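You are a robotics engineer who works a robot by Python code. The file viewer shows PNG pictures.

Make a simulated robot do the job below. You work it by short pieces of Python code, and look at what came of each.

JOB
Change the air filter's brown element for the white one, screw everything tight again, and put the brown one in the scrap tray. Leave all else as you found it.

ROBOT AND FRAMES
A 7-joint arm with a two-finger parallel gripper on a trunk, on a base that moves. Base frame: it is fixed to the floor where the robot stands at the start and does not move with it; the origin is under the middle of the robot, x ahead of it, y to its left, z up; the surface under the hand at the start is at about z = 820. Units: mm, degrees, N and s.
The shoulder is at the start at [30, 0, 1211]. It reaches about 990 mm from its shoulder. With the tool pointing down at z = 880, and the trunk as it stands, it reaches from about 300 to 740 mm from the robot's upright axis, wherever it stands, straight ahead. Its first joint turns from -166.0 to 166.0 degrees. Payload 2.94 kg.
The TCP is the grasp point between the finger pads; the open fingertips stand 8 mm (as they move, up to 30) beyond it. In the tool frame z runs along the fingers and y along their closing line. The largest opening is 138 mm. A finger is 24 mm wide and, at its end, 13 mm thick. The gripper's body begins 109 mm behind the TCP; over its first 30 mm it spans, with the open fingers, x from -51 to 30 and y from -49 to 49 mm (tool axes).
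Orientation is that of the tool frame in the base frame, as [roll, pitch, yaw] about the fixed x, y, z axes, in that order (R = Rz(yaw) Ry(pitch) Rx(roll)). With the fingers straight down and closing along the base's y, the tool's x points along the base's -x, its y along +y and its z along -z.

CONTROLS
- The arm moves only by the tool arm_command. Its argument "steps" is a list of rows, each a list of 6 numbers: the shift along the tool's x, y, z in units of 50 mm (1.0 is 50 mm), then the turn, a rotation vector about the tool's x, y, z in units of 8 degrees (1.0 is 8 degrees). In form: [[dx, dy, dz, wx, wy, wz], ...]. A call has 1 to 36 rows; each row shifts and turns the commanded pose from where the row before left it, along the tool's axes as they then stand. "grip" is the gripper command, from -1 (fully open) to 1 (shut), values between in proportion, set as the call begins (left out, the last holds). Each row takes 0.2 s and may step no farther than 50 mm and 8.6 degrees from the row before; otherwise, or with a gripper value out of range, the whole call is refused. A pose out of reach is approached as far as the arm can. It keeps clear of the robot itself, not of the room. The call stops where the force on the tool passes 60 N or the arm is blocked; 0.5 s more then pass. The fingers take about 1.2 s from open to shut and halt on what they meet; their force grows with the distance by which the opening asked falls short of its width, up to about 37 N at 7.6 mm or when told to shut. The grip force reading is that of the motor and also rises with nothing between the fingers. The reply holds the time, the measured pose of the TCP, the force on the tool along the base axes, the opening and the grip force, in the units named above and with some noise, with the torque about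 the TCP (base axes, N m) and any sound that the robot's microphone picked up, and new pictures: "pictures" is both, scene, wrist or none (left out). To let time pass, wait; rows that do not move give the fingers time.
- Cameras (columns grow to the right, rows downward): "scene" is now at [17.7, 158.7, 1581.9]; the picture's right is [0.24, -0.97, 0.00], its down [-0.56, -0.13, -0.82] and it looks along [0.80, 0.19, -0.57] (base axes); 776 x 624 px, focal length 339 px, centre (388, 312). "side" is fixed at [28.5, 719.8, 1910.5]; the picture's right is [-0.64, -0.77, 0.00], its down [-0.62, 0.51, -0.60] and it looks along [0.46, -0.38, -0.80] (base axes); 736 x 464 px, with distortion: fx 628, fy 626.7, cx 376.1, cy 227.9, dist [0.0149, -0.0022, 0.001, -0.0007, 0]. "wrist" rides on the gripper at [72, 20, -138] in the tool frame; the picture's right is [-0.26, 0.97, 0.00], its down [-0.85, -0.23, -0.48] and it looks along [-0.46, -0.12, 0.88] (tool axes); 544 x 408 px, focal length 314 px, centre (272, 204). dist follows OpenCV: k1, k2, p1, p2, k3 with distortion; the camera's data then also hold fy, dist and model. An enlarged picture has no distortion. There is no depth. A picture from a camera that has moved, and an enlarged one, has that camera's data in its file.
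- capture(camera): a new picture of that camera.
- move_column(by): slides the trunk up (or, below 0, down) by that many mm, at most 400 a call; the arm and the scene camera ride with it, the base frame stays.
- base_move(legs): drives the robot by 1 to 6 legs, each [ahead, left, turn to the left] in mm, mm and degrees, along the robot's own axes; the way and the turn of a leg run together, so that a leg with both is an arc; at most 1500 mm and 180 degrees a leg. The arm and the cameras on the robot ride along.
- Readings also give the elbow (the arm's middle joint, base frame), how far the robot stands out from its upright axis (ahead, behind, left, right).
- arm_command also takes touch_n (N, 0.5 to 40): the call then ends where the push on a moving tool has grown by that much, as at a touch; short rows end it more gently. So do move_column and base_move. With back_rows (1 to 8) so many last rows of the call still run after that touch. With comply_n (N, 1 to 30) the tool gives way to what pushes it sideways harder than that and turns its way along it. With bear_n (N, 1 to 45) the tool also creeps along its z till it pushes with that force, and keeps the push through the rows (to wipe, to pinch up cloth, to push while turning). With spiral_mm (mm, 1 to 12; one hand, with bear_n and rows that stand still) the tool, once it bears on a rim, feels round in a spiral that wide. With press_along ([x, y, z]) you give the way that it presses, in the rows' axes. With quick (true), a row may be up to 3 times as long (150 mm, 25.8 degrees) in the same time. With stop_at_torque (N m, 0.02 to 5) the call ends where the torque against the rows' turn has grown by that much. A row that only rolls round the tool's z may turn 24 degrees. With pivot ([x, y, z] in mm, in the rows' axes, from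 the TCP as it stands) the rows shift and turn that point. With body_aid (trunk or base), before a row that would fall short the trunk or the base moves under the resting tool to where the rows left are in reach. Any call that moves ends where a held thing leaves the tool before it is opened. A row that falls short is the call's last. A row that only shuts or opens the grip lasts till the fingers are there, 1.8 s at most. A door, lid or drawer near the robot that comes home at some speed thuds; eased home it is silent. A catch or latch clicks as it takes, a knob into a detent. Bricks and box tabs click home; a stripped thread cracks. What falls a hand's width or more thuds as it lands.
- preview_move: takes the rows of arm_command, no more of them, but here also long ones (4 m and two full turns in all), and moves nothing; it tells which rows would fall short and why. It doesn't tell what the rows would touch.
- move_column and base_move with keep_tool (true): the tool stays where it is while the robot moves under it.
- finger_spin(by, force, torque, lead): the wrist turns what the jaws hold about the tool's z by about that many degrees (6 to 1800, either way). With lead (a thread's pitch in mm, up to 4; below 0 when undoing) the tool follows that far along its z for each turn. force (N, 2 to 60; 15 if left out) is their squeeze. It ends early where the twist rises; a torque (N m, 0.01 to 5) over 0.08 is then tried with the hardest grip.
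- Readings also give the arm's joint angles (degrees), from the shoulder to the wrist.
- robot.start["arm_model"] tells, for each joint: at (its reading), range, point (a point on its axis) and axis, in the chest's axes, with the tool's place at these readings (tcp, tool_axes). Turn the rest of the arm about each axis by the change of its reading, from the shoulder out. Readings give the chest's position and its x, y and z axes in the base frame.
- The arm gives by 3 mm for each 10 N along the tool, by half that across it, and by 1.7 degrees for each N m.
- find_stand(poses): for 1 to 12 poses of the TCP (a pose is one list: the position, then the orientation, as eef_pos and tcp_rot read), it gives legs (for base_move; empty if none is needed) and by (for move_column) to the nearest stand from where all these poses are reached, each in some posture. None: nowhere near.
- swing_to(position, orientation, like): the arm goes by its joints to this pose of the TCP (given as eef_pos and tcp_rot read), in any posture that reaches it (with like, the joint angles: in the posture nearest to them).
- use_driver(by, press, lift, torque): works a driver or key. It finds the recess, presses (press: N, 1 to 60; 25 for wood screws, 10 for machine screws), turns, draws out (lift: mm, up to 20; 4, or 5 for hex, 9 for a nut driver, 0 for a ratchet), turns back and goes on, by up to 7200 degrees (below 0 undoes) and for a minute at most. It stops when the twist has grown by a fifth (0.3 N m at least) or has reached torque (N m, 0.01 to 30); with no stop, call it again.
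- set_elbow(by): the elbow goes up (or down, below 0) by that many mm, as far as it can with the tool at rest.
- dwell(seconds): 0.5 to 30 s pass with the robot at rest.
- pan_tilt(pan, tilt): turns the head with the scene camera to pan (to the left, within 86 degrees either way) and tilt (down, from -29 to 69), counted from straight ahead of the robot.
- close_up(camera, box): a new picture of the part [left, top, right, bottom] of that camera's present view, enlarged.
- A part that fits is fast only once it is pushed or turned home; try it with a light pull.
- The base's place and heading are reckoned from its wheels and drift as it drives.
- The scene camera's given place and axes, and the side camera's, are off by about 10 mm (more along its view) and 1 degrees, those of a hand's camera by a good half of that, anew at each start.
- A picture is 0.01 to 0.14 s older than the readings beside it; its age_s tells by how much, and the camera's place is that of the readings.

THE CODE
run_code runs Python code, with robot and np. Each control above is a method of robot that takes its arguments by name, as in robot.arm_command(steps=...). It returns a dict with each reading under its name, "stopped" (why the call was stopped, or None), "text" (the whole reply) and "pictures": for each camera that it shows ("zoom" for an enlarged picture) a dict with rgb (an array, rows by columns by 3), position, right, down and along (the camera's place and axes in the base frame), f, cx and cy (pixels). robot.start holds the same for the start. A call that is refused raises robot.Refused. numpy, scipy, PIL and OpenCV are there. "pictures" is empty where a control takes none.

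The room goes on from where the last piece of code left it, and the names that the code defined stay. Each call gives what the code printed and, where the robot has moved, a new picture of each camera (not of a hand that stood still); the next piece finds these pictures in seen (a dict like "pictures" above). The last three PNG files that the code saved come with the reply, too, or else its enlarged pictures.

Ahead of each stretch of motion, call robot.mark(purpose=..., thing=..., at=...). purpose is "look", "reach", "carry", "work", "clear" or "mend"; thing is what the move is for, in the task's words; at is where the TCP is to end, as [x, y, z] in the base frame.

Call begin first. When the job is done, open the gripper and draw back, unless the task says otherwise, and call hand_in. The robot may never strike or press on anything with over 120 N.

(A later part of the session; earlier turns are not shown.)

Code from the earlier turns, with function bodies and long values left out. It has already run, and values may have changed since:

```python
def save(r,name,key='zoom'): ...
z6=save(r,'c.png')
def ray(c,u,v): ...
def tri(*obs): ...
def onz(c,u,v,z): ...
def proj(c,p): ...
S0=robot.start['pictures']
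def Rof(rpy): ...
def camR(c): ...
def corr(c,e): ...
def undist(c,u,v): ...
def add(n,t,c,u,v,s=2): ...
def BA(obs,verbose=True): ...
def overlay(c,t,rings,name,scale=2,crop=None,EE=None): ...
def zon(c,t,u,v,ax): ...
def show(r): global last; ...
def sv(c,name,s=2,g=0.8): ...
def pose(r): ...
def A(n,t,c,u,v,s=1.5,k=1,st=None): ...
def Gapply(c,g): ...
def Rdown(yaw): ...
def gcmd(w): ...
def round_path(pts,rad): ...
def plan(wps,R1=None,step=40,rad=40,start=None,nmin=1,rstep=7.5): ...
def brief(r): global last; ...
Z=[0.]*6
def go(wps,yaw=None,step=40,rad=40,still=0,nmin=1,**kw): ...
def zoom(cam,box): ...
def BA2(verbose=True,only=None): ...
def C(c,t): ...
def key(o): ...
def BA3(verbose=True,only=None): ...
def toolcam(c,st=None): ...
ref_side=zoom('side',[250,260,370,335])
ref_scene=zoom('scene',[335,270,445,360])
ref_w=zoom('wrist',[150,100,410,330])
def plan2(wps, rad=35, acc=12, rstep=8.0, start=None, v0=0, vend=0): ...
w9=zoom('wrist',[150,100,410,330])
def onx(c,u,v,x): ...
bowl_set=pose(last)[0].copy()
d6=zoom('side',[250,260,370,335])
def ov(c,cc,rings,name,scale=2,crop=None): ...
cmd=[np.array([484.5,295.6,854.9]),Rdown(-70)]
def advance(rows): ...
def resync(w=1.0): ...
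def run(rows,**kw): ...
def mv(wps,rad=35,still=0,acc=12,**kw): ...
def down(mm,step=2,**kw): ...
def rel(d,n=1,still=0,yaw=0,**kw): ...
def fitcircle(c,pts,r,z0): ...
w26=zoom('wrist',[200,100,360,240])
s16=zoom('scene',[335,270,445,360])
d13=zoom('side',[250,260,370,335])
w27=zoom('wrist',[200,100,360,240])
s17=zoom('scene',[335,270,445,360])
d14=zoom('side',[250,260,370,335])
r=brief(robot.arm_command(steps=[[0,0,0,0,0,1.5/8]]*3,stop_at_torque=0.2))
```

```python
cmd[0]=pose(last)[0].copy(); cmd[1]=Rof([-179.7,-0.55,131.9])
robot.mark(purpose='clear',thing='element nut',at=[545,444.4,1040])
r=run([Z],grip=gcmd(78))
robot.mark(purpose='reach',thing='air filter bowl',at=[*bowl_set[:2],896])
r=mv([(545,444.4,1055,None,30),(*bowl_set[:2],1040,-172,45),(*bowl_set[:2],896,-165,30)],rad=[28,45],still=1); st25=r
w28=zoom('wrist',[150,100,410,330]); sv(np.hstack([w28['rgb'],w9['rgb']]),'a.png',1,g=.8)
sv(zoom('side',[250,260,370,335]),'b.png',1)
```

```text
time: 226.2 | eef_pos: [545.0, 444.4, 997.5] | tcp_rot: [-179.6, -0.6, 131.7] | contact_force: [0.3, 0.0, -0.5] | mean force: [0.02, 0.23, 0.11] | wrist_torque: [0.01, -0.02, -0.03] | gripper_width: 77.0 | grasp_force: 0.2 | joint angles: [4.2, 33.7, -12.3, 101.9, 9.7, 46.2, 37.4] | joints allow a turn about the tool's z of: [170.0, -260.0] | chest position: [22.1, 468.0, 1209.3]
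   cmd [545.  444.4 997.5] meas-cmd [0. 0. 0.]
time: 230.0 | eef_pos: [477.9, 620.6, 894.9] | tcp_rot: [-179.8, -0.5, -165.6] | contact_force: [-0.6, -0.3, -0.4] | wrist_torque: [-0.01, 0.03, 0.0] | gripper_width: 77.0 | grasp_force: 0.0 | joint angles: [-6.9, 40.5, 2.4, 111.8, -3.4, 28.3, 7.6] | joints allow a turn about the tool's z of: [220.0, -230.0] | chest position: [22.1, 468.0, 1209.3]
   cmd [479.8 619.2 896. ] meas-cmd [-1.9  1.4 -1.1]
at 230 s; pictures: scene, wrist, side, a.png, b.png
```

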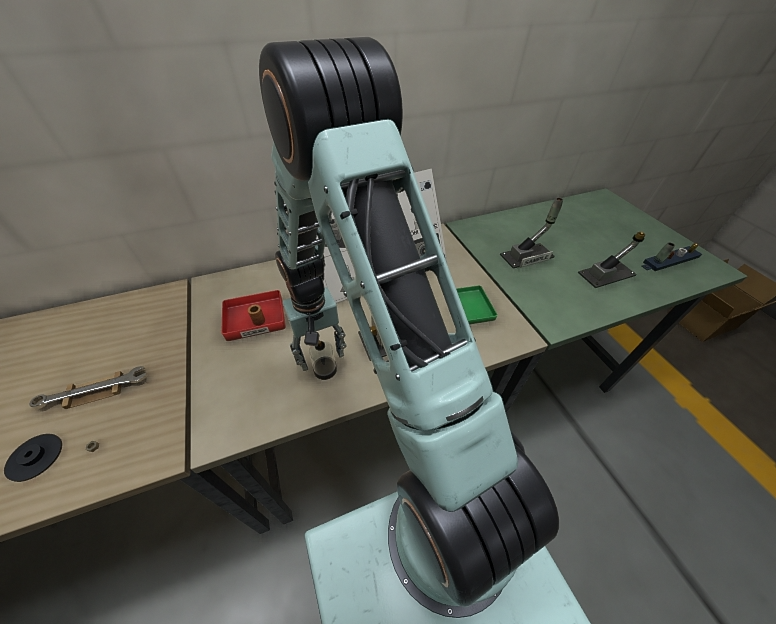

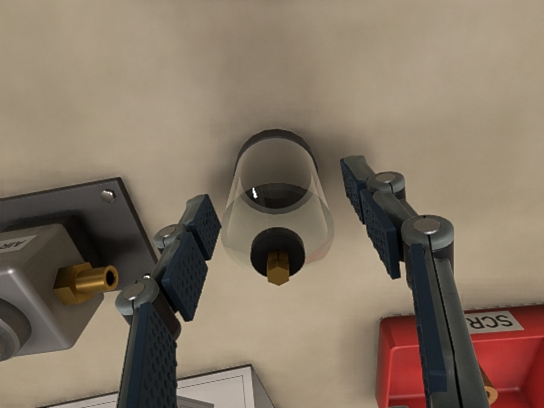

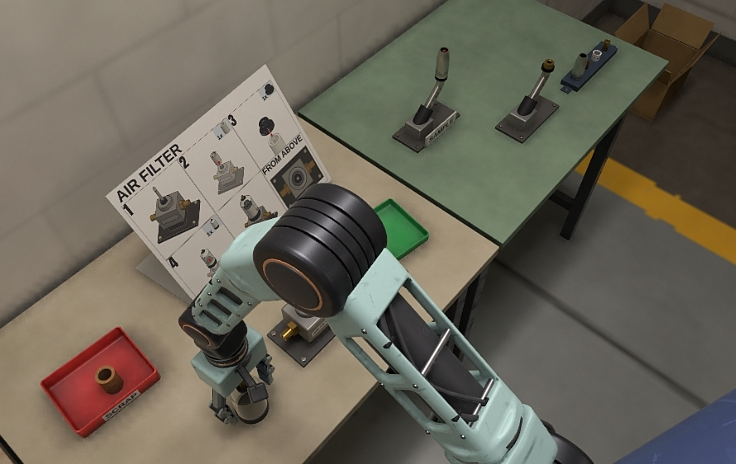

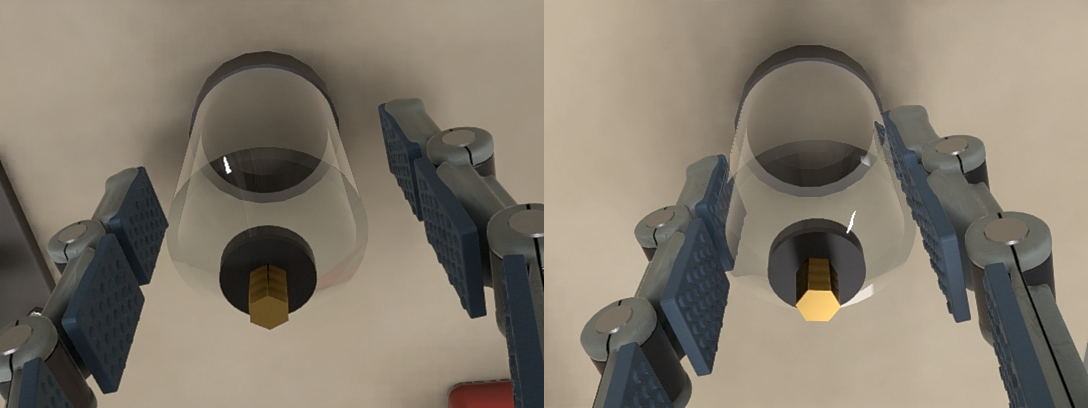

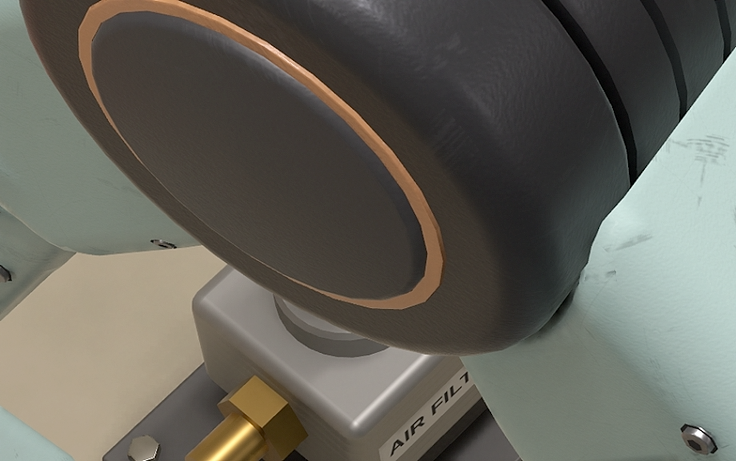

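```python
cmd[1]=Rof([-179.9,-0.35,-165.3]); cmd[0]=np.array([478.8,620.0,895.4])
r=run(plan([cmd[0]+[0.5,-1.4,0]],Rdown(-165.3),start=tuple(cmd))+[Z]*3,grip=gcmd(48)); st26=r
w29=zoom('wrist',[150,100,410,330])
if 52<r['gripper_width']<56:
    robot.mark(purpose='carry',thing='air filter bowl',at=[544.3,444.4,982])
    r=mv([(*cmd[0][:2],1050,None,40),(544.2,444.4,1110,-110,45),(544.2,444.4,1050,-108,18)],rad=[70,28],still=1); st27=r
w30=zoom('wrist',[150,100,410,330]); sv(np.hstack([w29['rgb'],w30['rgb']]),'a.png',1,g=.7)
s18=zoom('scene',[335,260,445,350]); d15=zoom('side',[250,250,370,325])
sv(np.hstack([d15['rgb'][60:420,180:500],s18['rgb'][100:460,240:520]]),'b.png',2,g=.7)
```

```text
time: 231.2 | eef_pos: [479.7, 619.4, 895.8] | tcp_rot: [179.8, 0.2, -165.6] | contact_force: [0.5, -0.3, -0.3] | mean force: [0.0, -0.14, 0.06] | wrist_torque: [0.05, 0.01, 0.0] | gripper_width: 53.5 | grasp_force: 22.4 | joint angles: [-6.4, 40.3, 2.6, 112.3, -3.3, 27.4, 7.2] | joints allow a turn about the tool's z of: [220.0, -230.0] | chest position: [22.1, 468.0, 1209.3]
   cmd [479.3 618.6 895.4] meas-cmd [0.4 0.8 0.4]
time: 235.1 | eef_pos: [544.9, 445.8, 1048.9] | tcp_rot: [-179.8, 0.1, -108.4] | contact_force: [-0.4, 0.1, -0.6] | wrist_torque: [0.01, 0.01, 0.0] | gripper_width: 53.5 | grasp_force: 21.6 | joint angles: [21.5, 27.9, 10.4, 100.9, -6.2, 51.5, -69.9] | joints allow a turn about the tool's z of: [290.0, -140.0] | chest position: [22.3, 468.0, 1209.3]
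   cmd [ 544.2  444.4 1050. ] meas-cmd [ 0.7  1.4 -1.1]
at 235 s; pictures: scene, wrist, side, a.png, b.png
```

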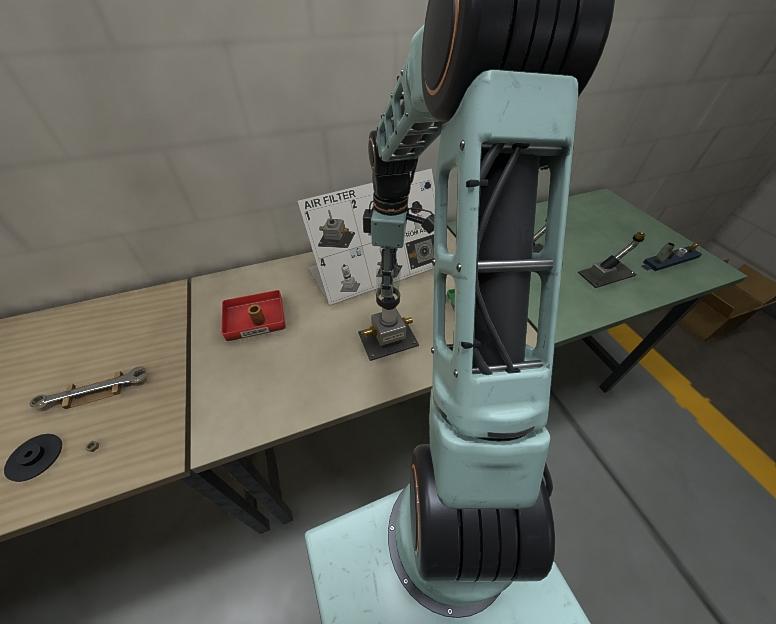

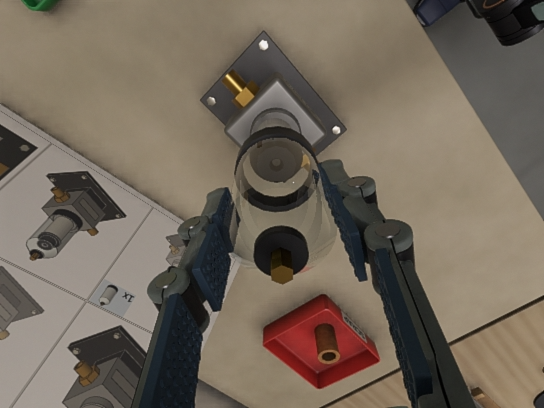

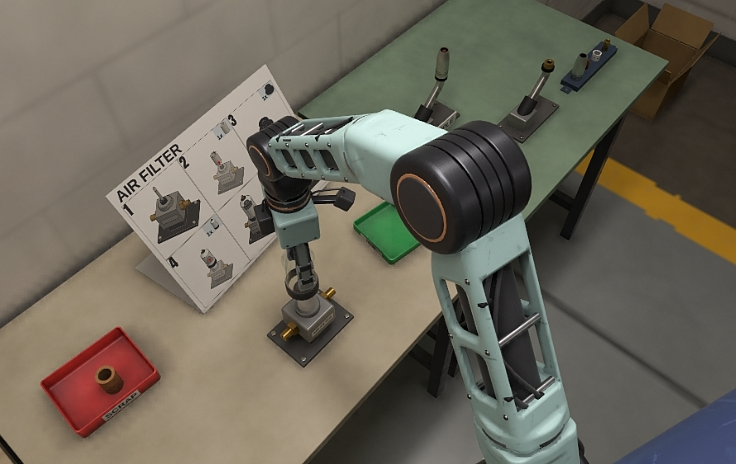

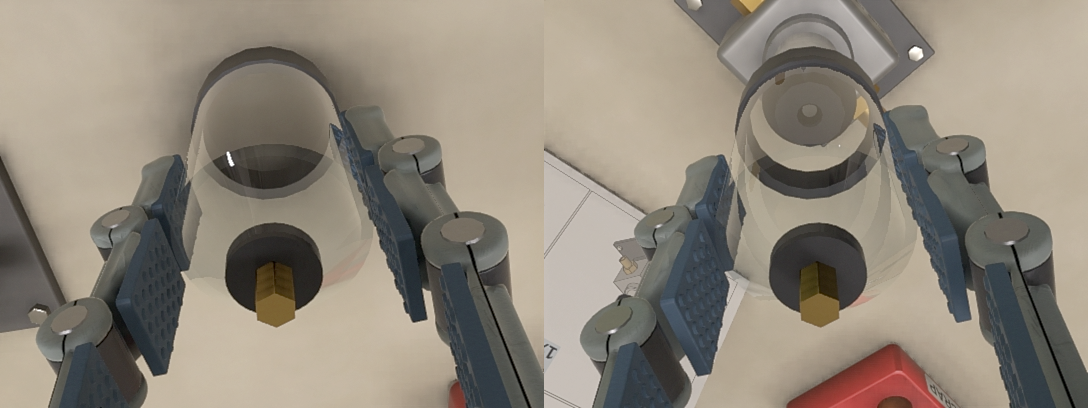

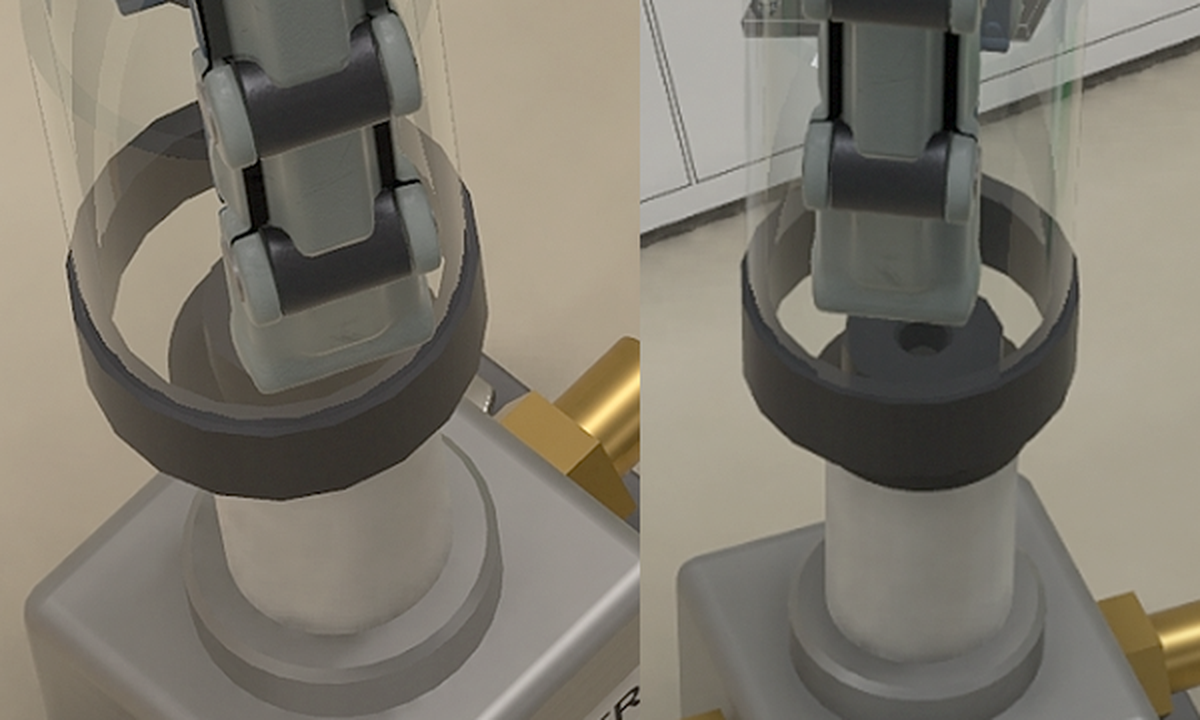

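```python
t=cmd[0][:2]+[-0.4,-1.4]
r=mv([(*t,1044,None,8),(*t,993,None,14)],rad=[2],still=1); st28=r
w31=zoom('wrist',[200,90,360,230]); sv(w31,'a.png',2,g=.7)
s19=zoom('scene',[335,270,445,360]); d16=zoom('side',[250,260,370,335])
sv(np.vstack([np.hstack([d16['rgb'][150:400,200:500],s19['rgb'][220:470,250:520]]),np.hstack([ref_side['rgb'][150:400,200:500],ref_scene['rgb'][220:470,250:520]])]),'b.png',2,g=.7)
```

```text
time: 236.6 | eef_pos: [544.2, 443.2, 994.3] | tcp_rot: [-179.8, 0.1, -108.4] | contact_force: [1.2, -0.6, -1.4] | wrist_torque: [0.0, -0.01, 0.03] | gripper_width: 53.5 | grasp_force: 21.9 | joint angles: [21.1, 33.1, 9.5, 103.1, -7.4, 44.1, -69.2] | joints allow a turn about the tool's z of: [290.0, -140.0] | chest position: [22.2, 468.0, 1209.3]
   cmd [543.8 443.  993. ] meas-cmd [0.4 0.2 1.3]
at 237 s; pictures: scene, wrist, side, a.png, b.png
```

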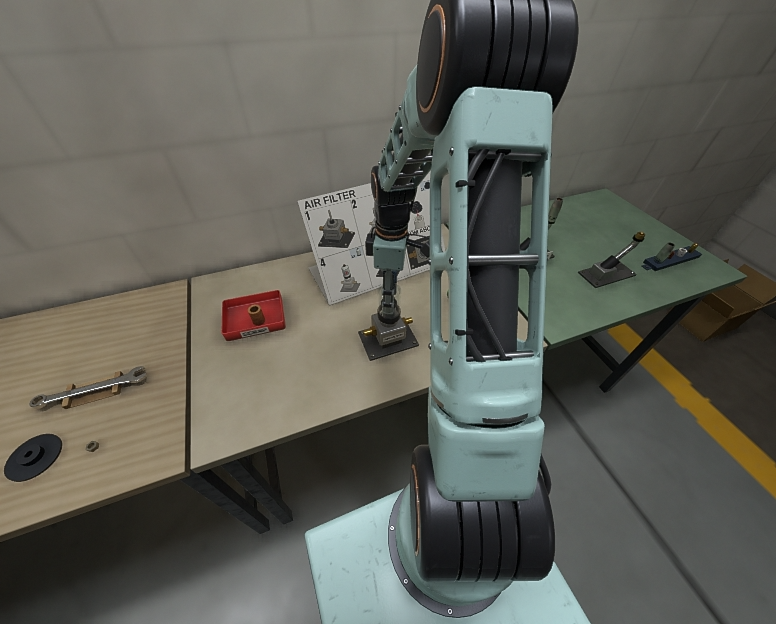

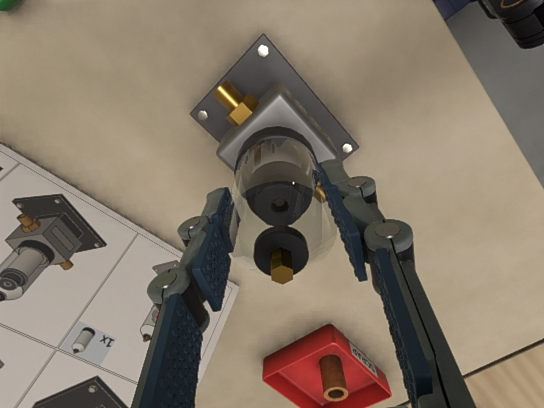

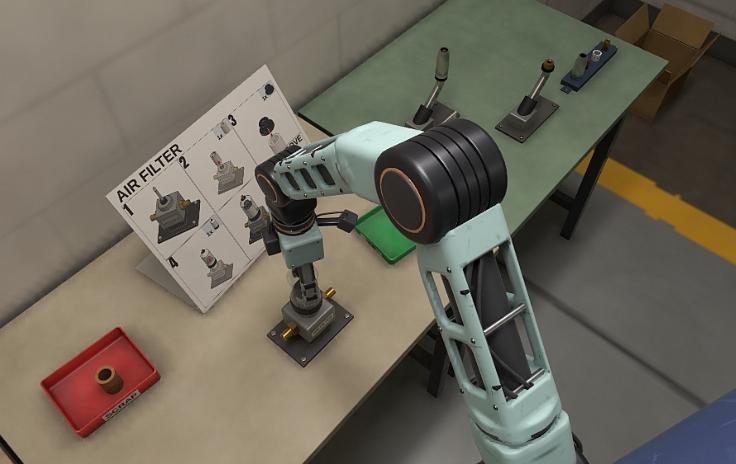

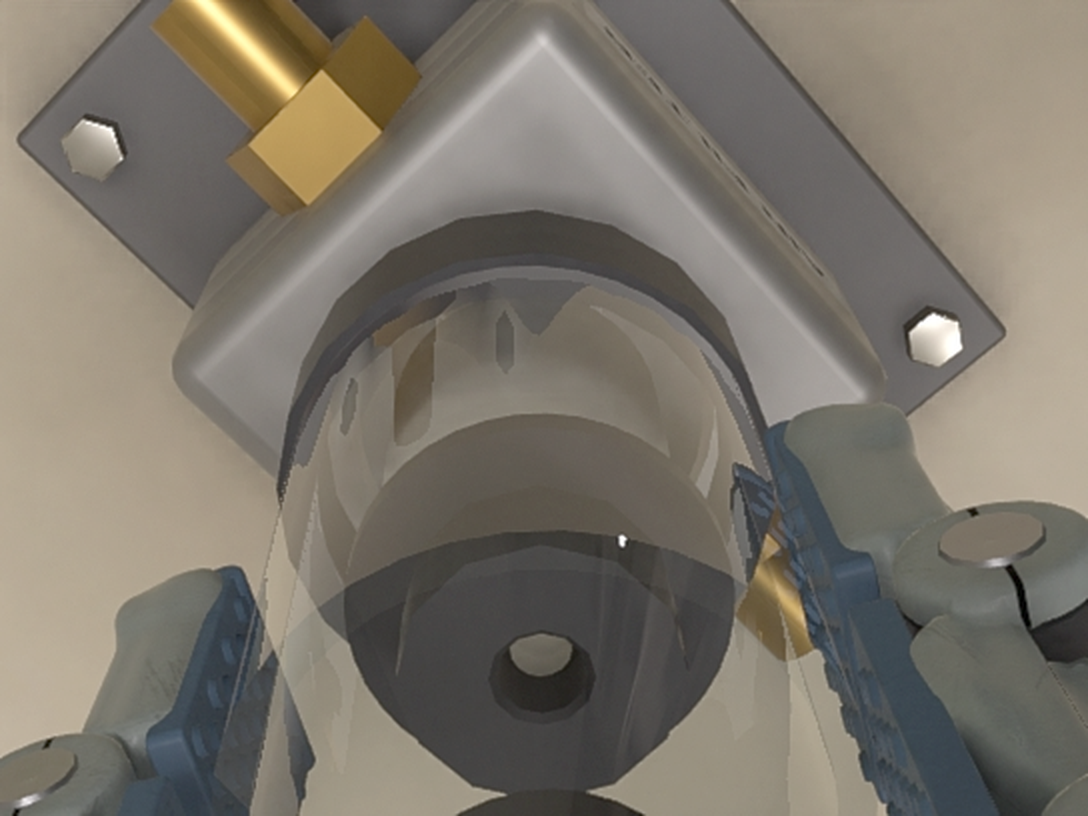

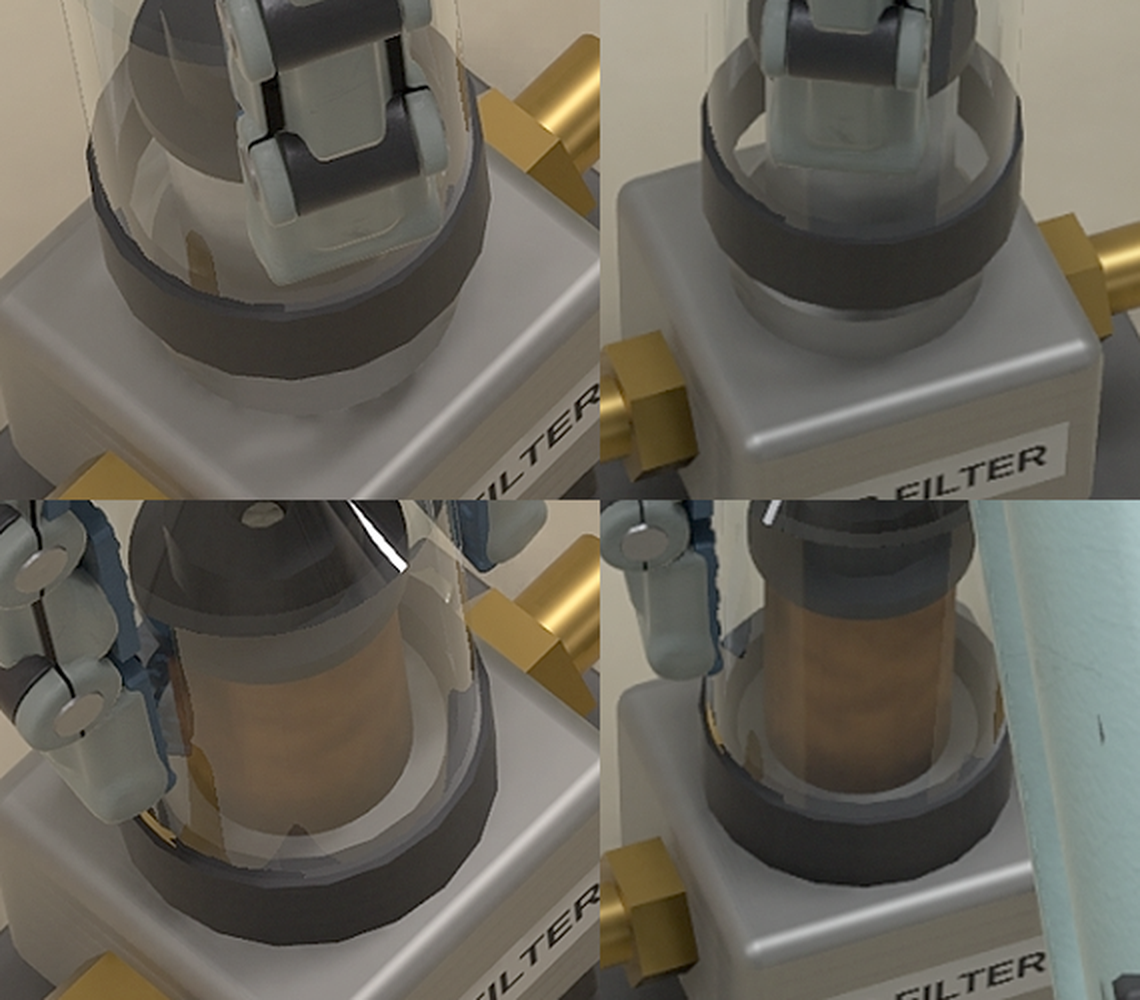

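```python
r=rel([0,0.6,-2.5],n=1)
r=run([Z]*7,bear_n=5); st29=r
w32=zoom('wrist',[150,100,410,330]); sv(w32,'a.png',1,g=.7)
s20=zoom('scene',[335,270,445,360]); d17=zoom('side',[250,260,370,335])
sv(np.vstack([np.hstack([d17['rgb'][150:400,200:500],s20['rgb'][220:470,250:520]]),np.hstack([ref_side['rgb'][150:400,200:500],ref_scene['rgb'][220:470,250:520]])]),'b.png',2,g=.7)
```

```text
time: 237.3 | eef_pos: [543.8, 444.0, 990.4] | tcp_rot: [-179.9, 0.1, -108.4] | contact_force: [0.2, 0.0, -0.8] | wrist_torque: [0.05, 0.02, 0.0] | gripper_width: 53.5 | grasp_force: 21.8 | joint angles: [21.0, 33.5, 9.5, 103.2, -7.5, 43.7, -69.1] | joints allow a turn about the tool's z of: [290.0, -140.0] | chest position: [22.1, 468.0, 1209.3]
   cmd [543.8 443.6 990.5] meas-cmd [-0.   0.4 -0.1]
time: 238.8 | eef_pos: [544.4, 443.2, 980.8] | tcp_rot: [-179.9, 0.1, -108.4] | contact_force: [-1.4, 0.4, 5.1] | mean force: [-0.55, -0.05, 0.09] | wrist_torque: [0.04, 0.11, -0.02] | gripper_width: 53.5 | grasp_force: 21.1 | joint angles: [20.9, 34.5, 9.3, 103.3, -7.7, 42.6, -69.0] | joints allow a turn about the tool's z of: [290.0, -140.0] | chest position: [21.6, 468.0, 1209.4]
   cmd [544.4 443.2 980.8] meas-cmd [0. 0. 0.]
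at 239 s; pictures: scene, wrist, side, a.png, b.png
```

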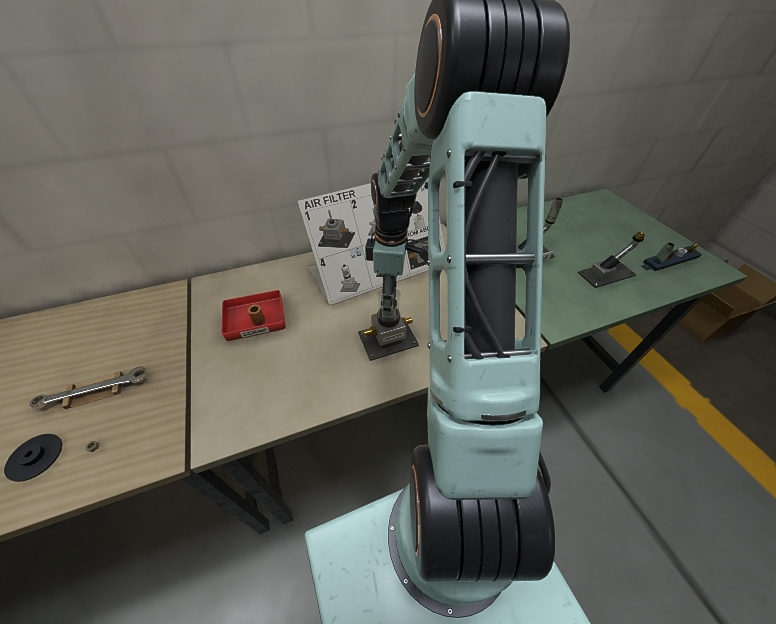

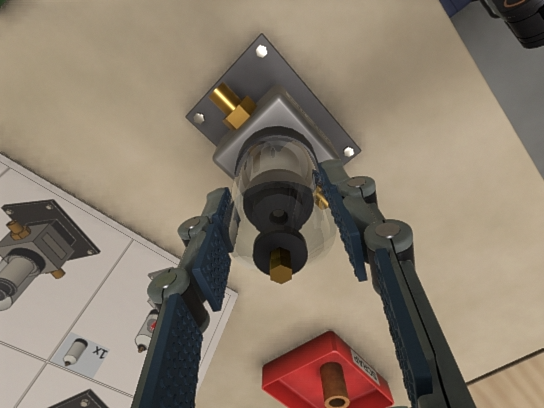

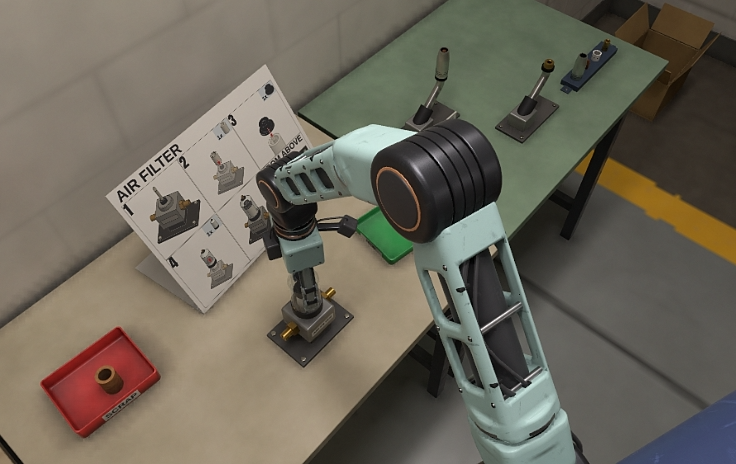

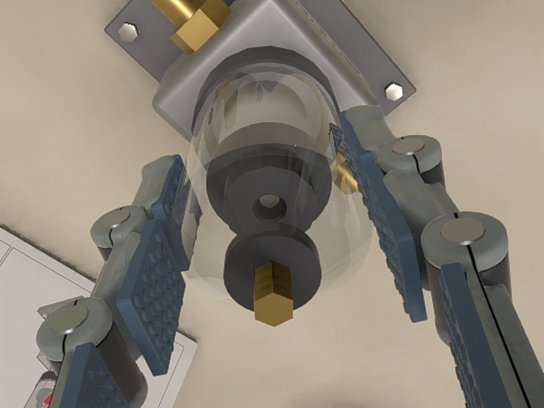

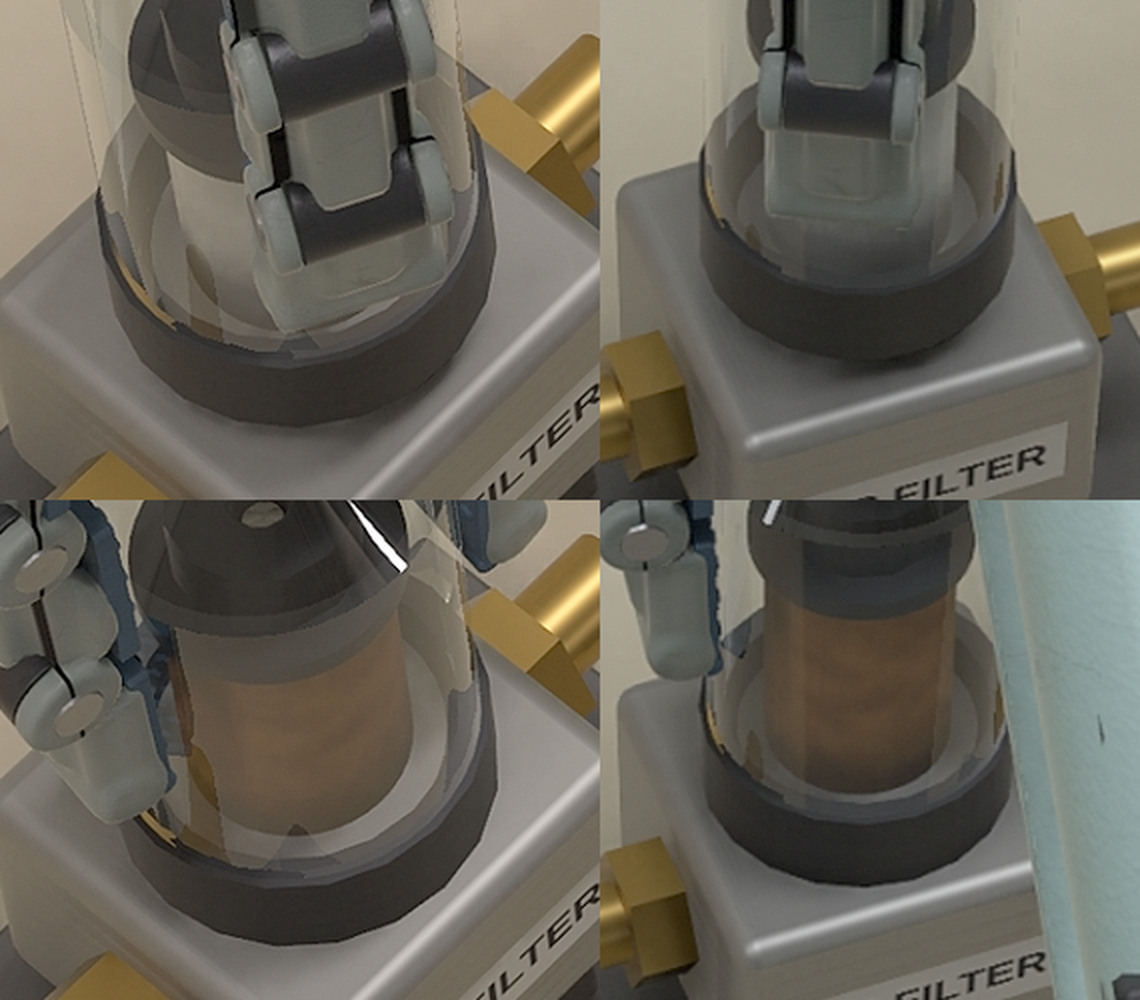

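```python
robot.mark(purpose='work',thing='air filter bowl',at=[544.3,443.6,974.5])
r=brief(robot.finger_spin(by=1620,force=20,torque=0.55,lead=2.0)); st30=r; resync()
w33=zoom('wrist',[150,100,410,330]); sv(np.hstack([w33['rgb'],ref_w['rgb']]),'a.png',1,g=.7)
s21=zoom('scene',[335,270,445,360]); d18=zoom('side',[250,260,370,335])
sv(np.vstack([np.hstack([d18['rgb'][150:400,200:500],s21['rgb'][220:470,250:520]]),np.hstack([ref_side['rgb'][150:400,200:500],ref_scene['rgb'][220:470,250:520]])]),'b.png',2,g=.7)
```

```text
time: 285.4 | eef_pos: [544.7, 444.9, 976.4] | tcp_rot: [-179.8, 0.5, -166.8] | contact_force: [-0.5, -0.3, -0.8] | mean force: [-0.29, 0.23, -0.2] | wrist_torque: [0.01, 0.01, 0.01] | gripper_width: 67.3 | grasp_force: 0.1 | joint angles: [13.4, 34.6, -0.1, 103.7, 0.0, 41.3, -16.2] | chest position: [22.1, 468.0, 1209.3] | fingers rolled: 1077.0 | strokes: 9 | stopped: the twist at the wrist rose to the torque asked for
at 285 s; pictures: scene, wrist, side, a.png, b.png
```

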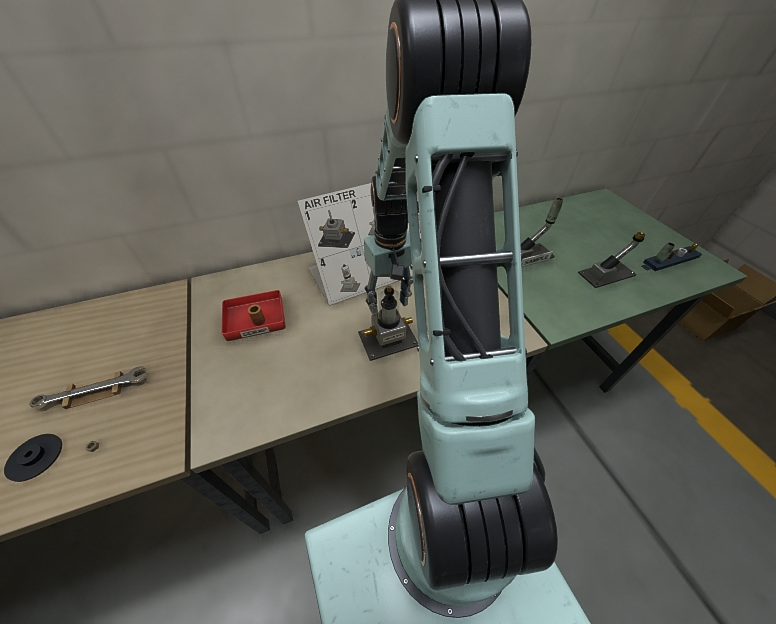

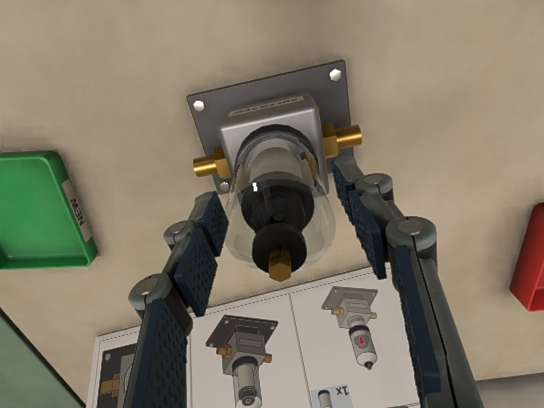

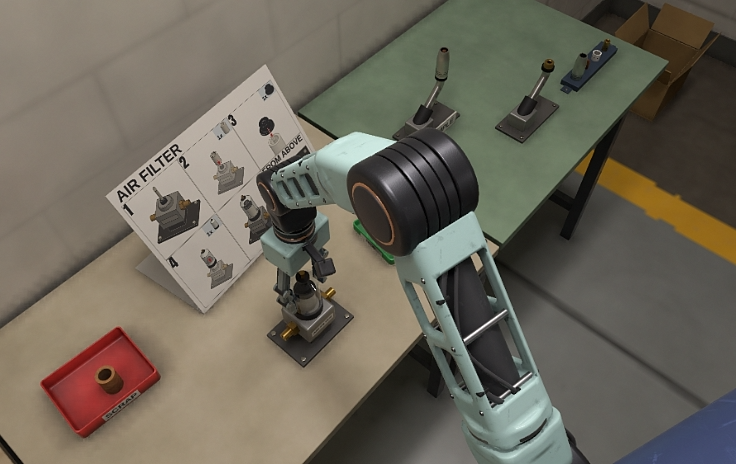

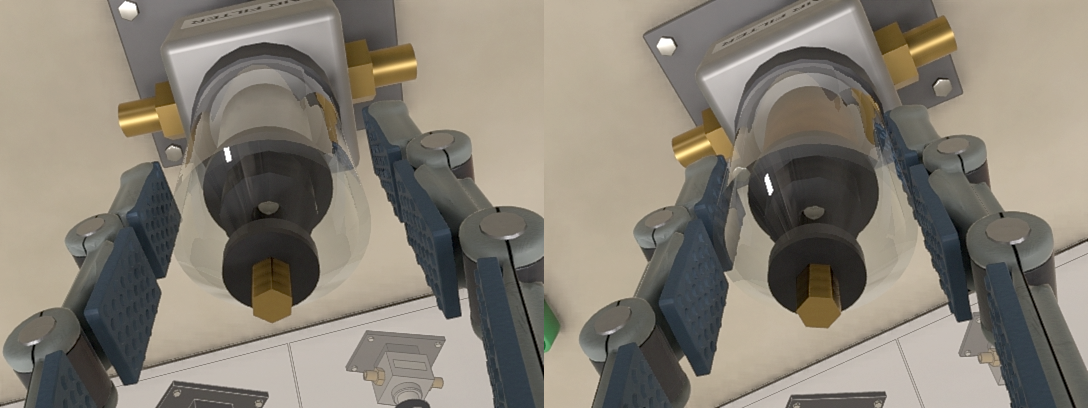

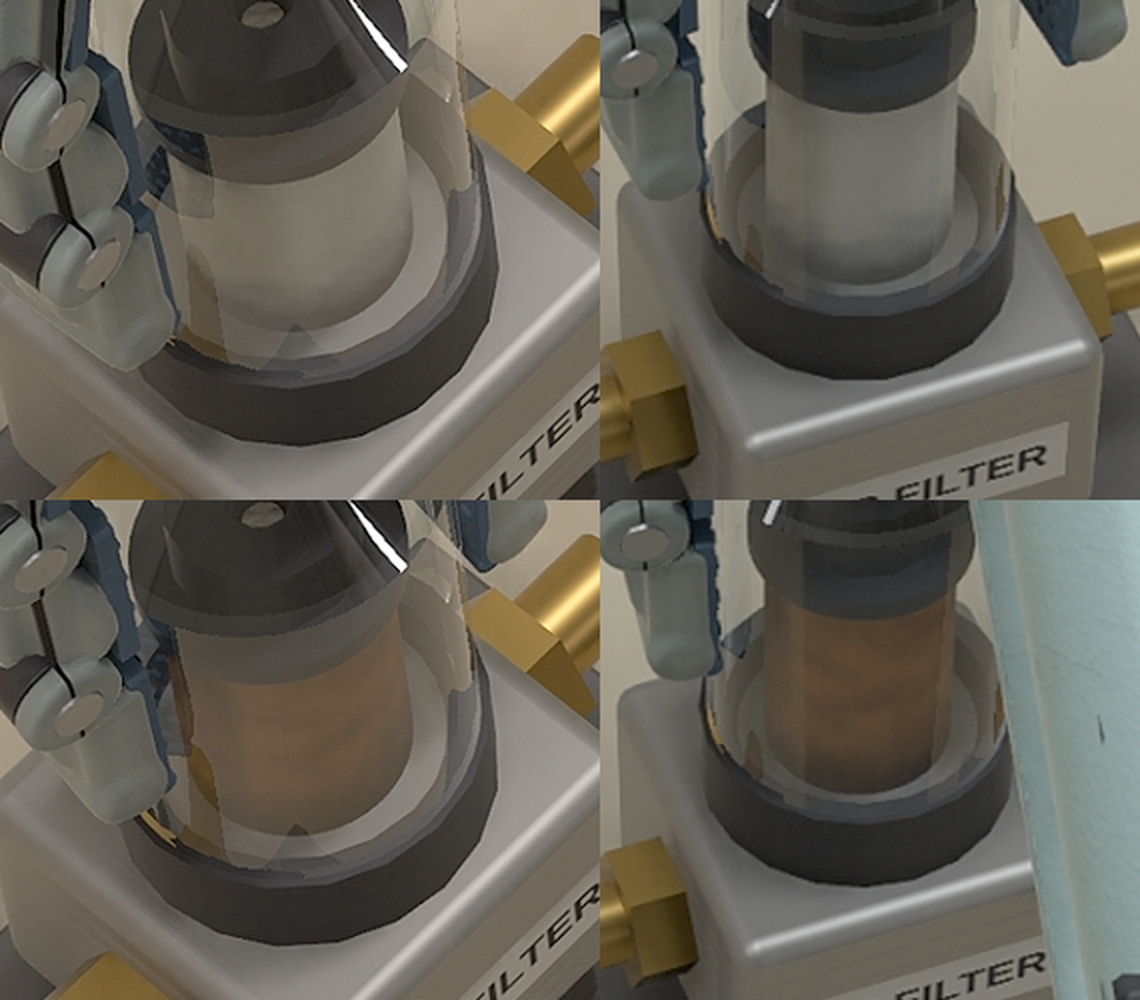

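```python
robot.mark(purpose='clear',thing='air filter bowl',at=[460,370,1150])
r=mv([(544.7,444.9,1110,None,35),(460,370,1150,None,40)],rad=[45],grip=-1)
d19=zoom('side',[250,260,370,335]); sv(np.hstack([d19['rgb'][30:440,170:540],z6['rgb'][30:440,170:540]]),'a.png',2)
f=robot.capture(camera='side')['pictures']['side']; sv(np.vstack([f['rgb'],S0['side']['rgb']]),'b.png',1,g=1)
sv(zoom('scene',[210,260,430,380]),'c.png',1)
```

```text
time: 288.0 | eef_pos: [457.4, 371.3, 1149.7] | tcp_rot: [-179.8, 0.6, -166.8] | contact_force: [0.3, -0.1, 0.0] | wrist_torque: [0.02, 0.01, -0.01] | gripper_width: 138.1 | grasp_force: 0.1 | joint angles: [21.4, 9.4, -3.4, 109.3, 0.7, 60.8, -27.9] | joints allow a turn about the tool's z of: [200.0, -150.0] | chest position: [22.1, 468.0, 1209.3]
   cmd [ 460.  370. 1150.] meas-cmd [-2.6  1.3 -0.3]
at 288 s; pictures: scene, wrist, side, a.png, b.png, c.png
```

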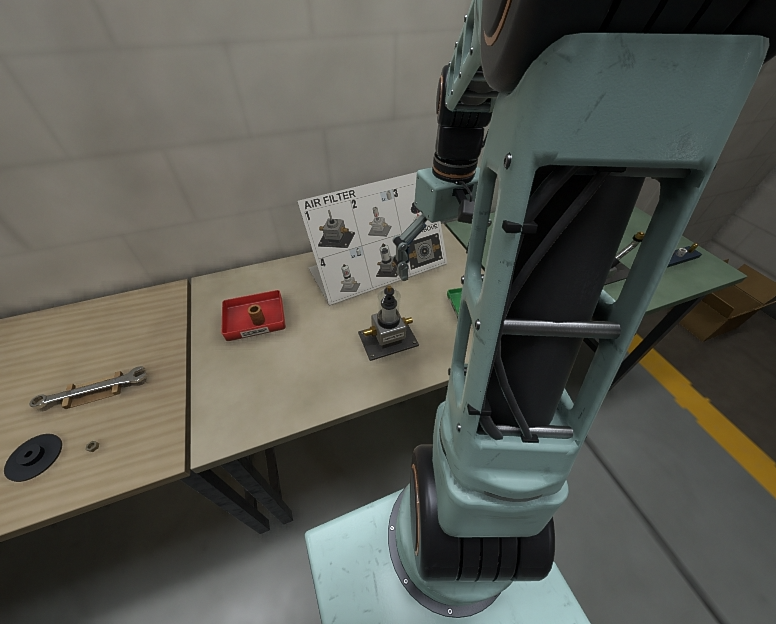

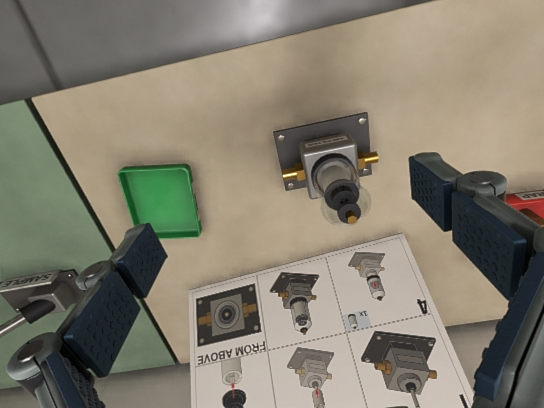

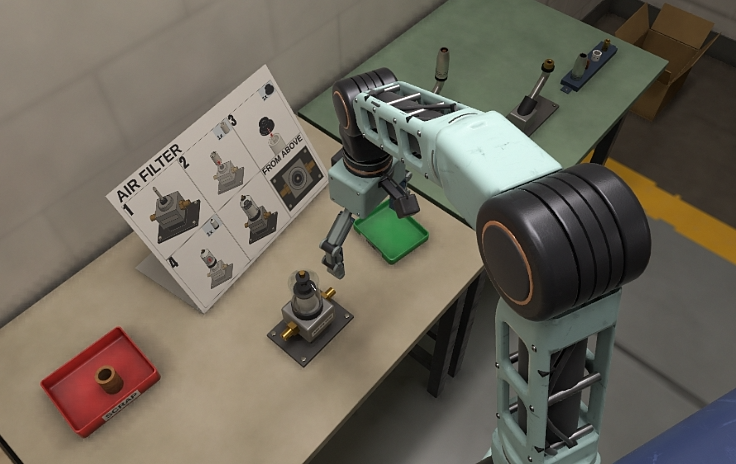

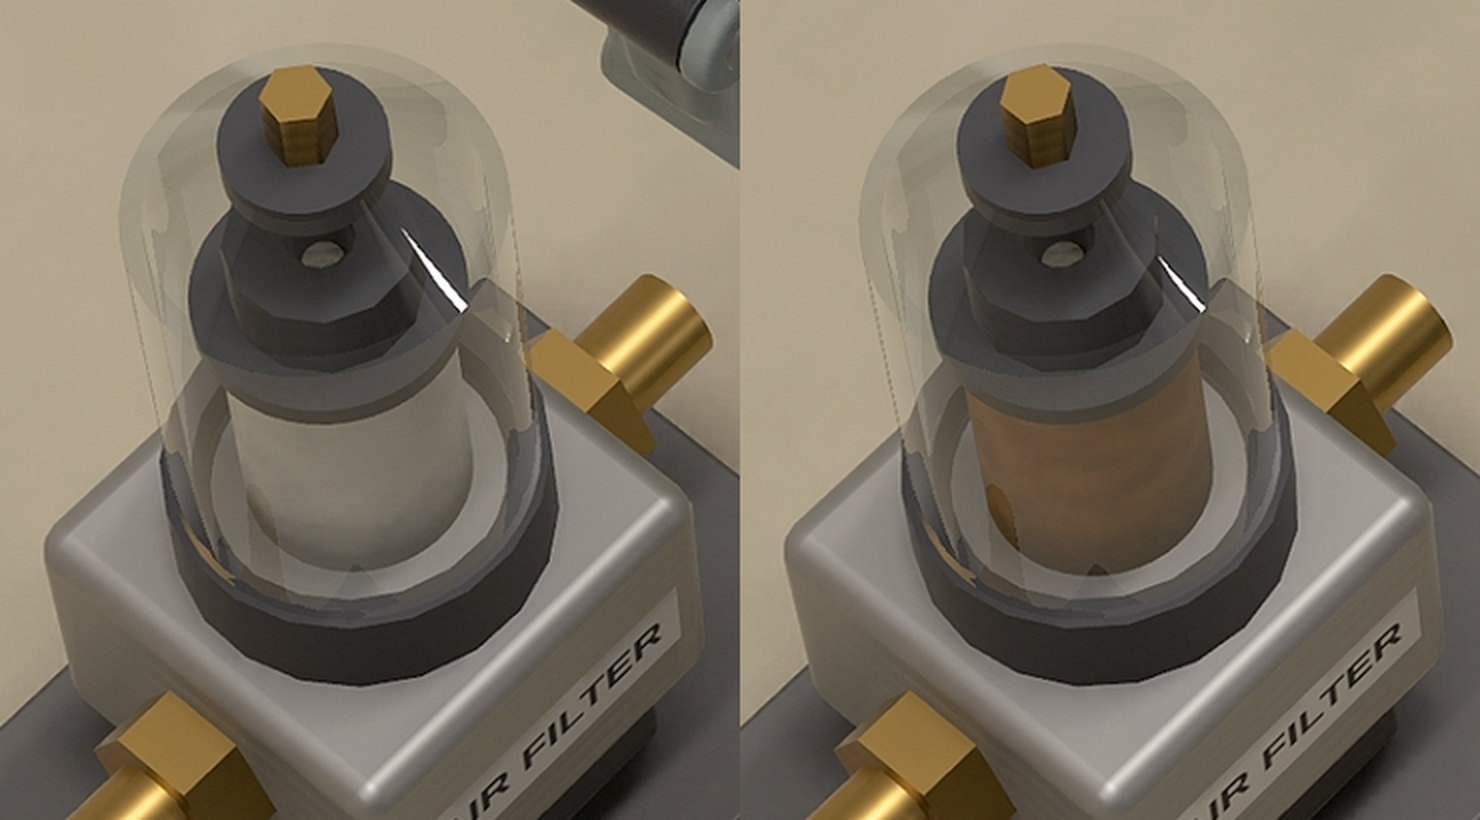

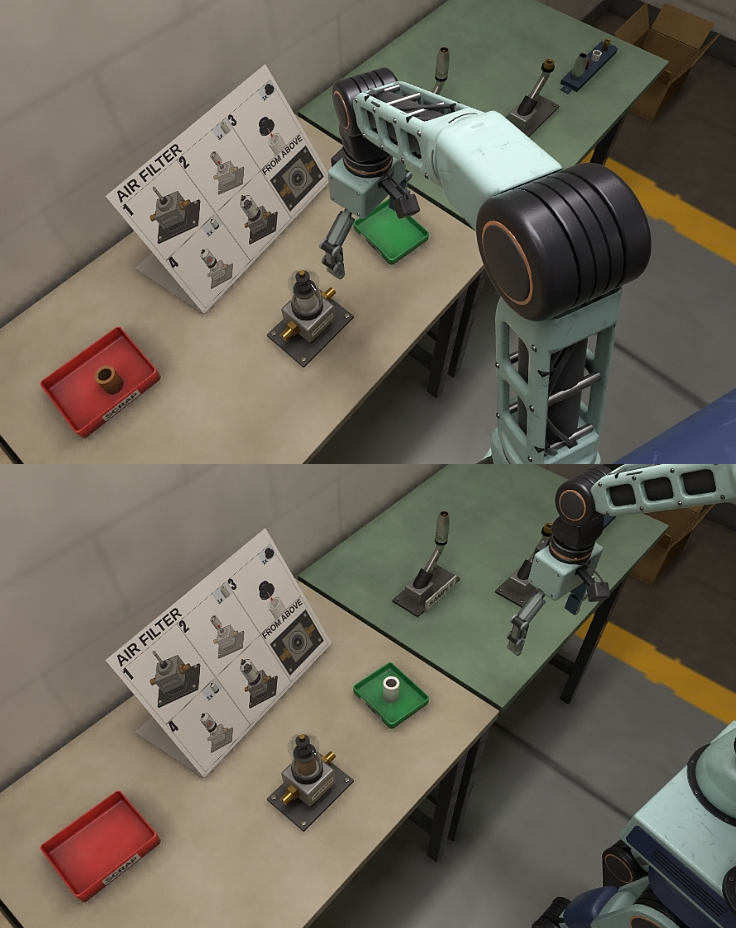

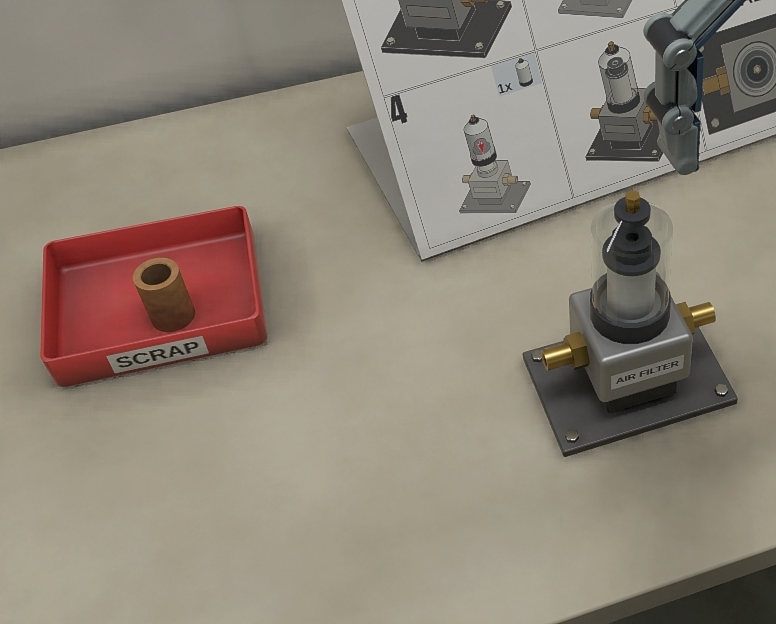

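Request:
hand_in()

```text
Handed in.
```

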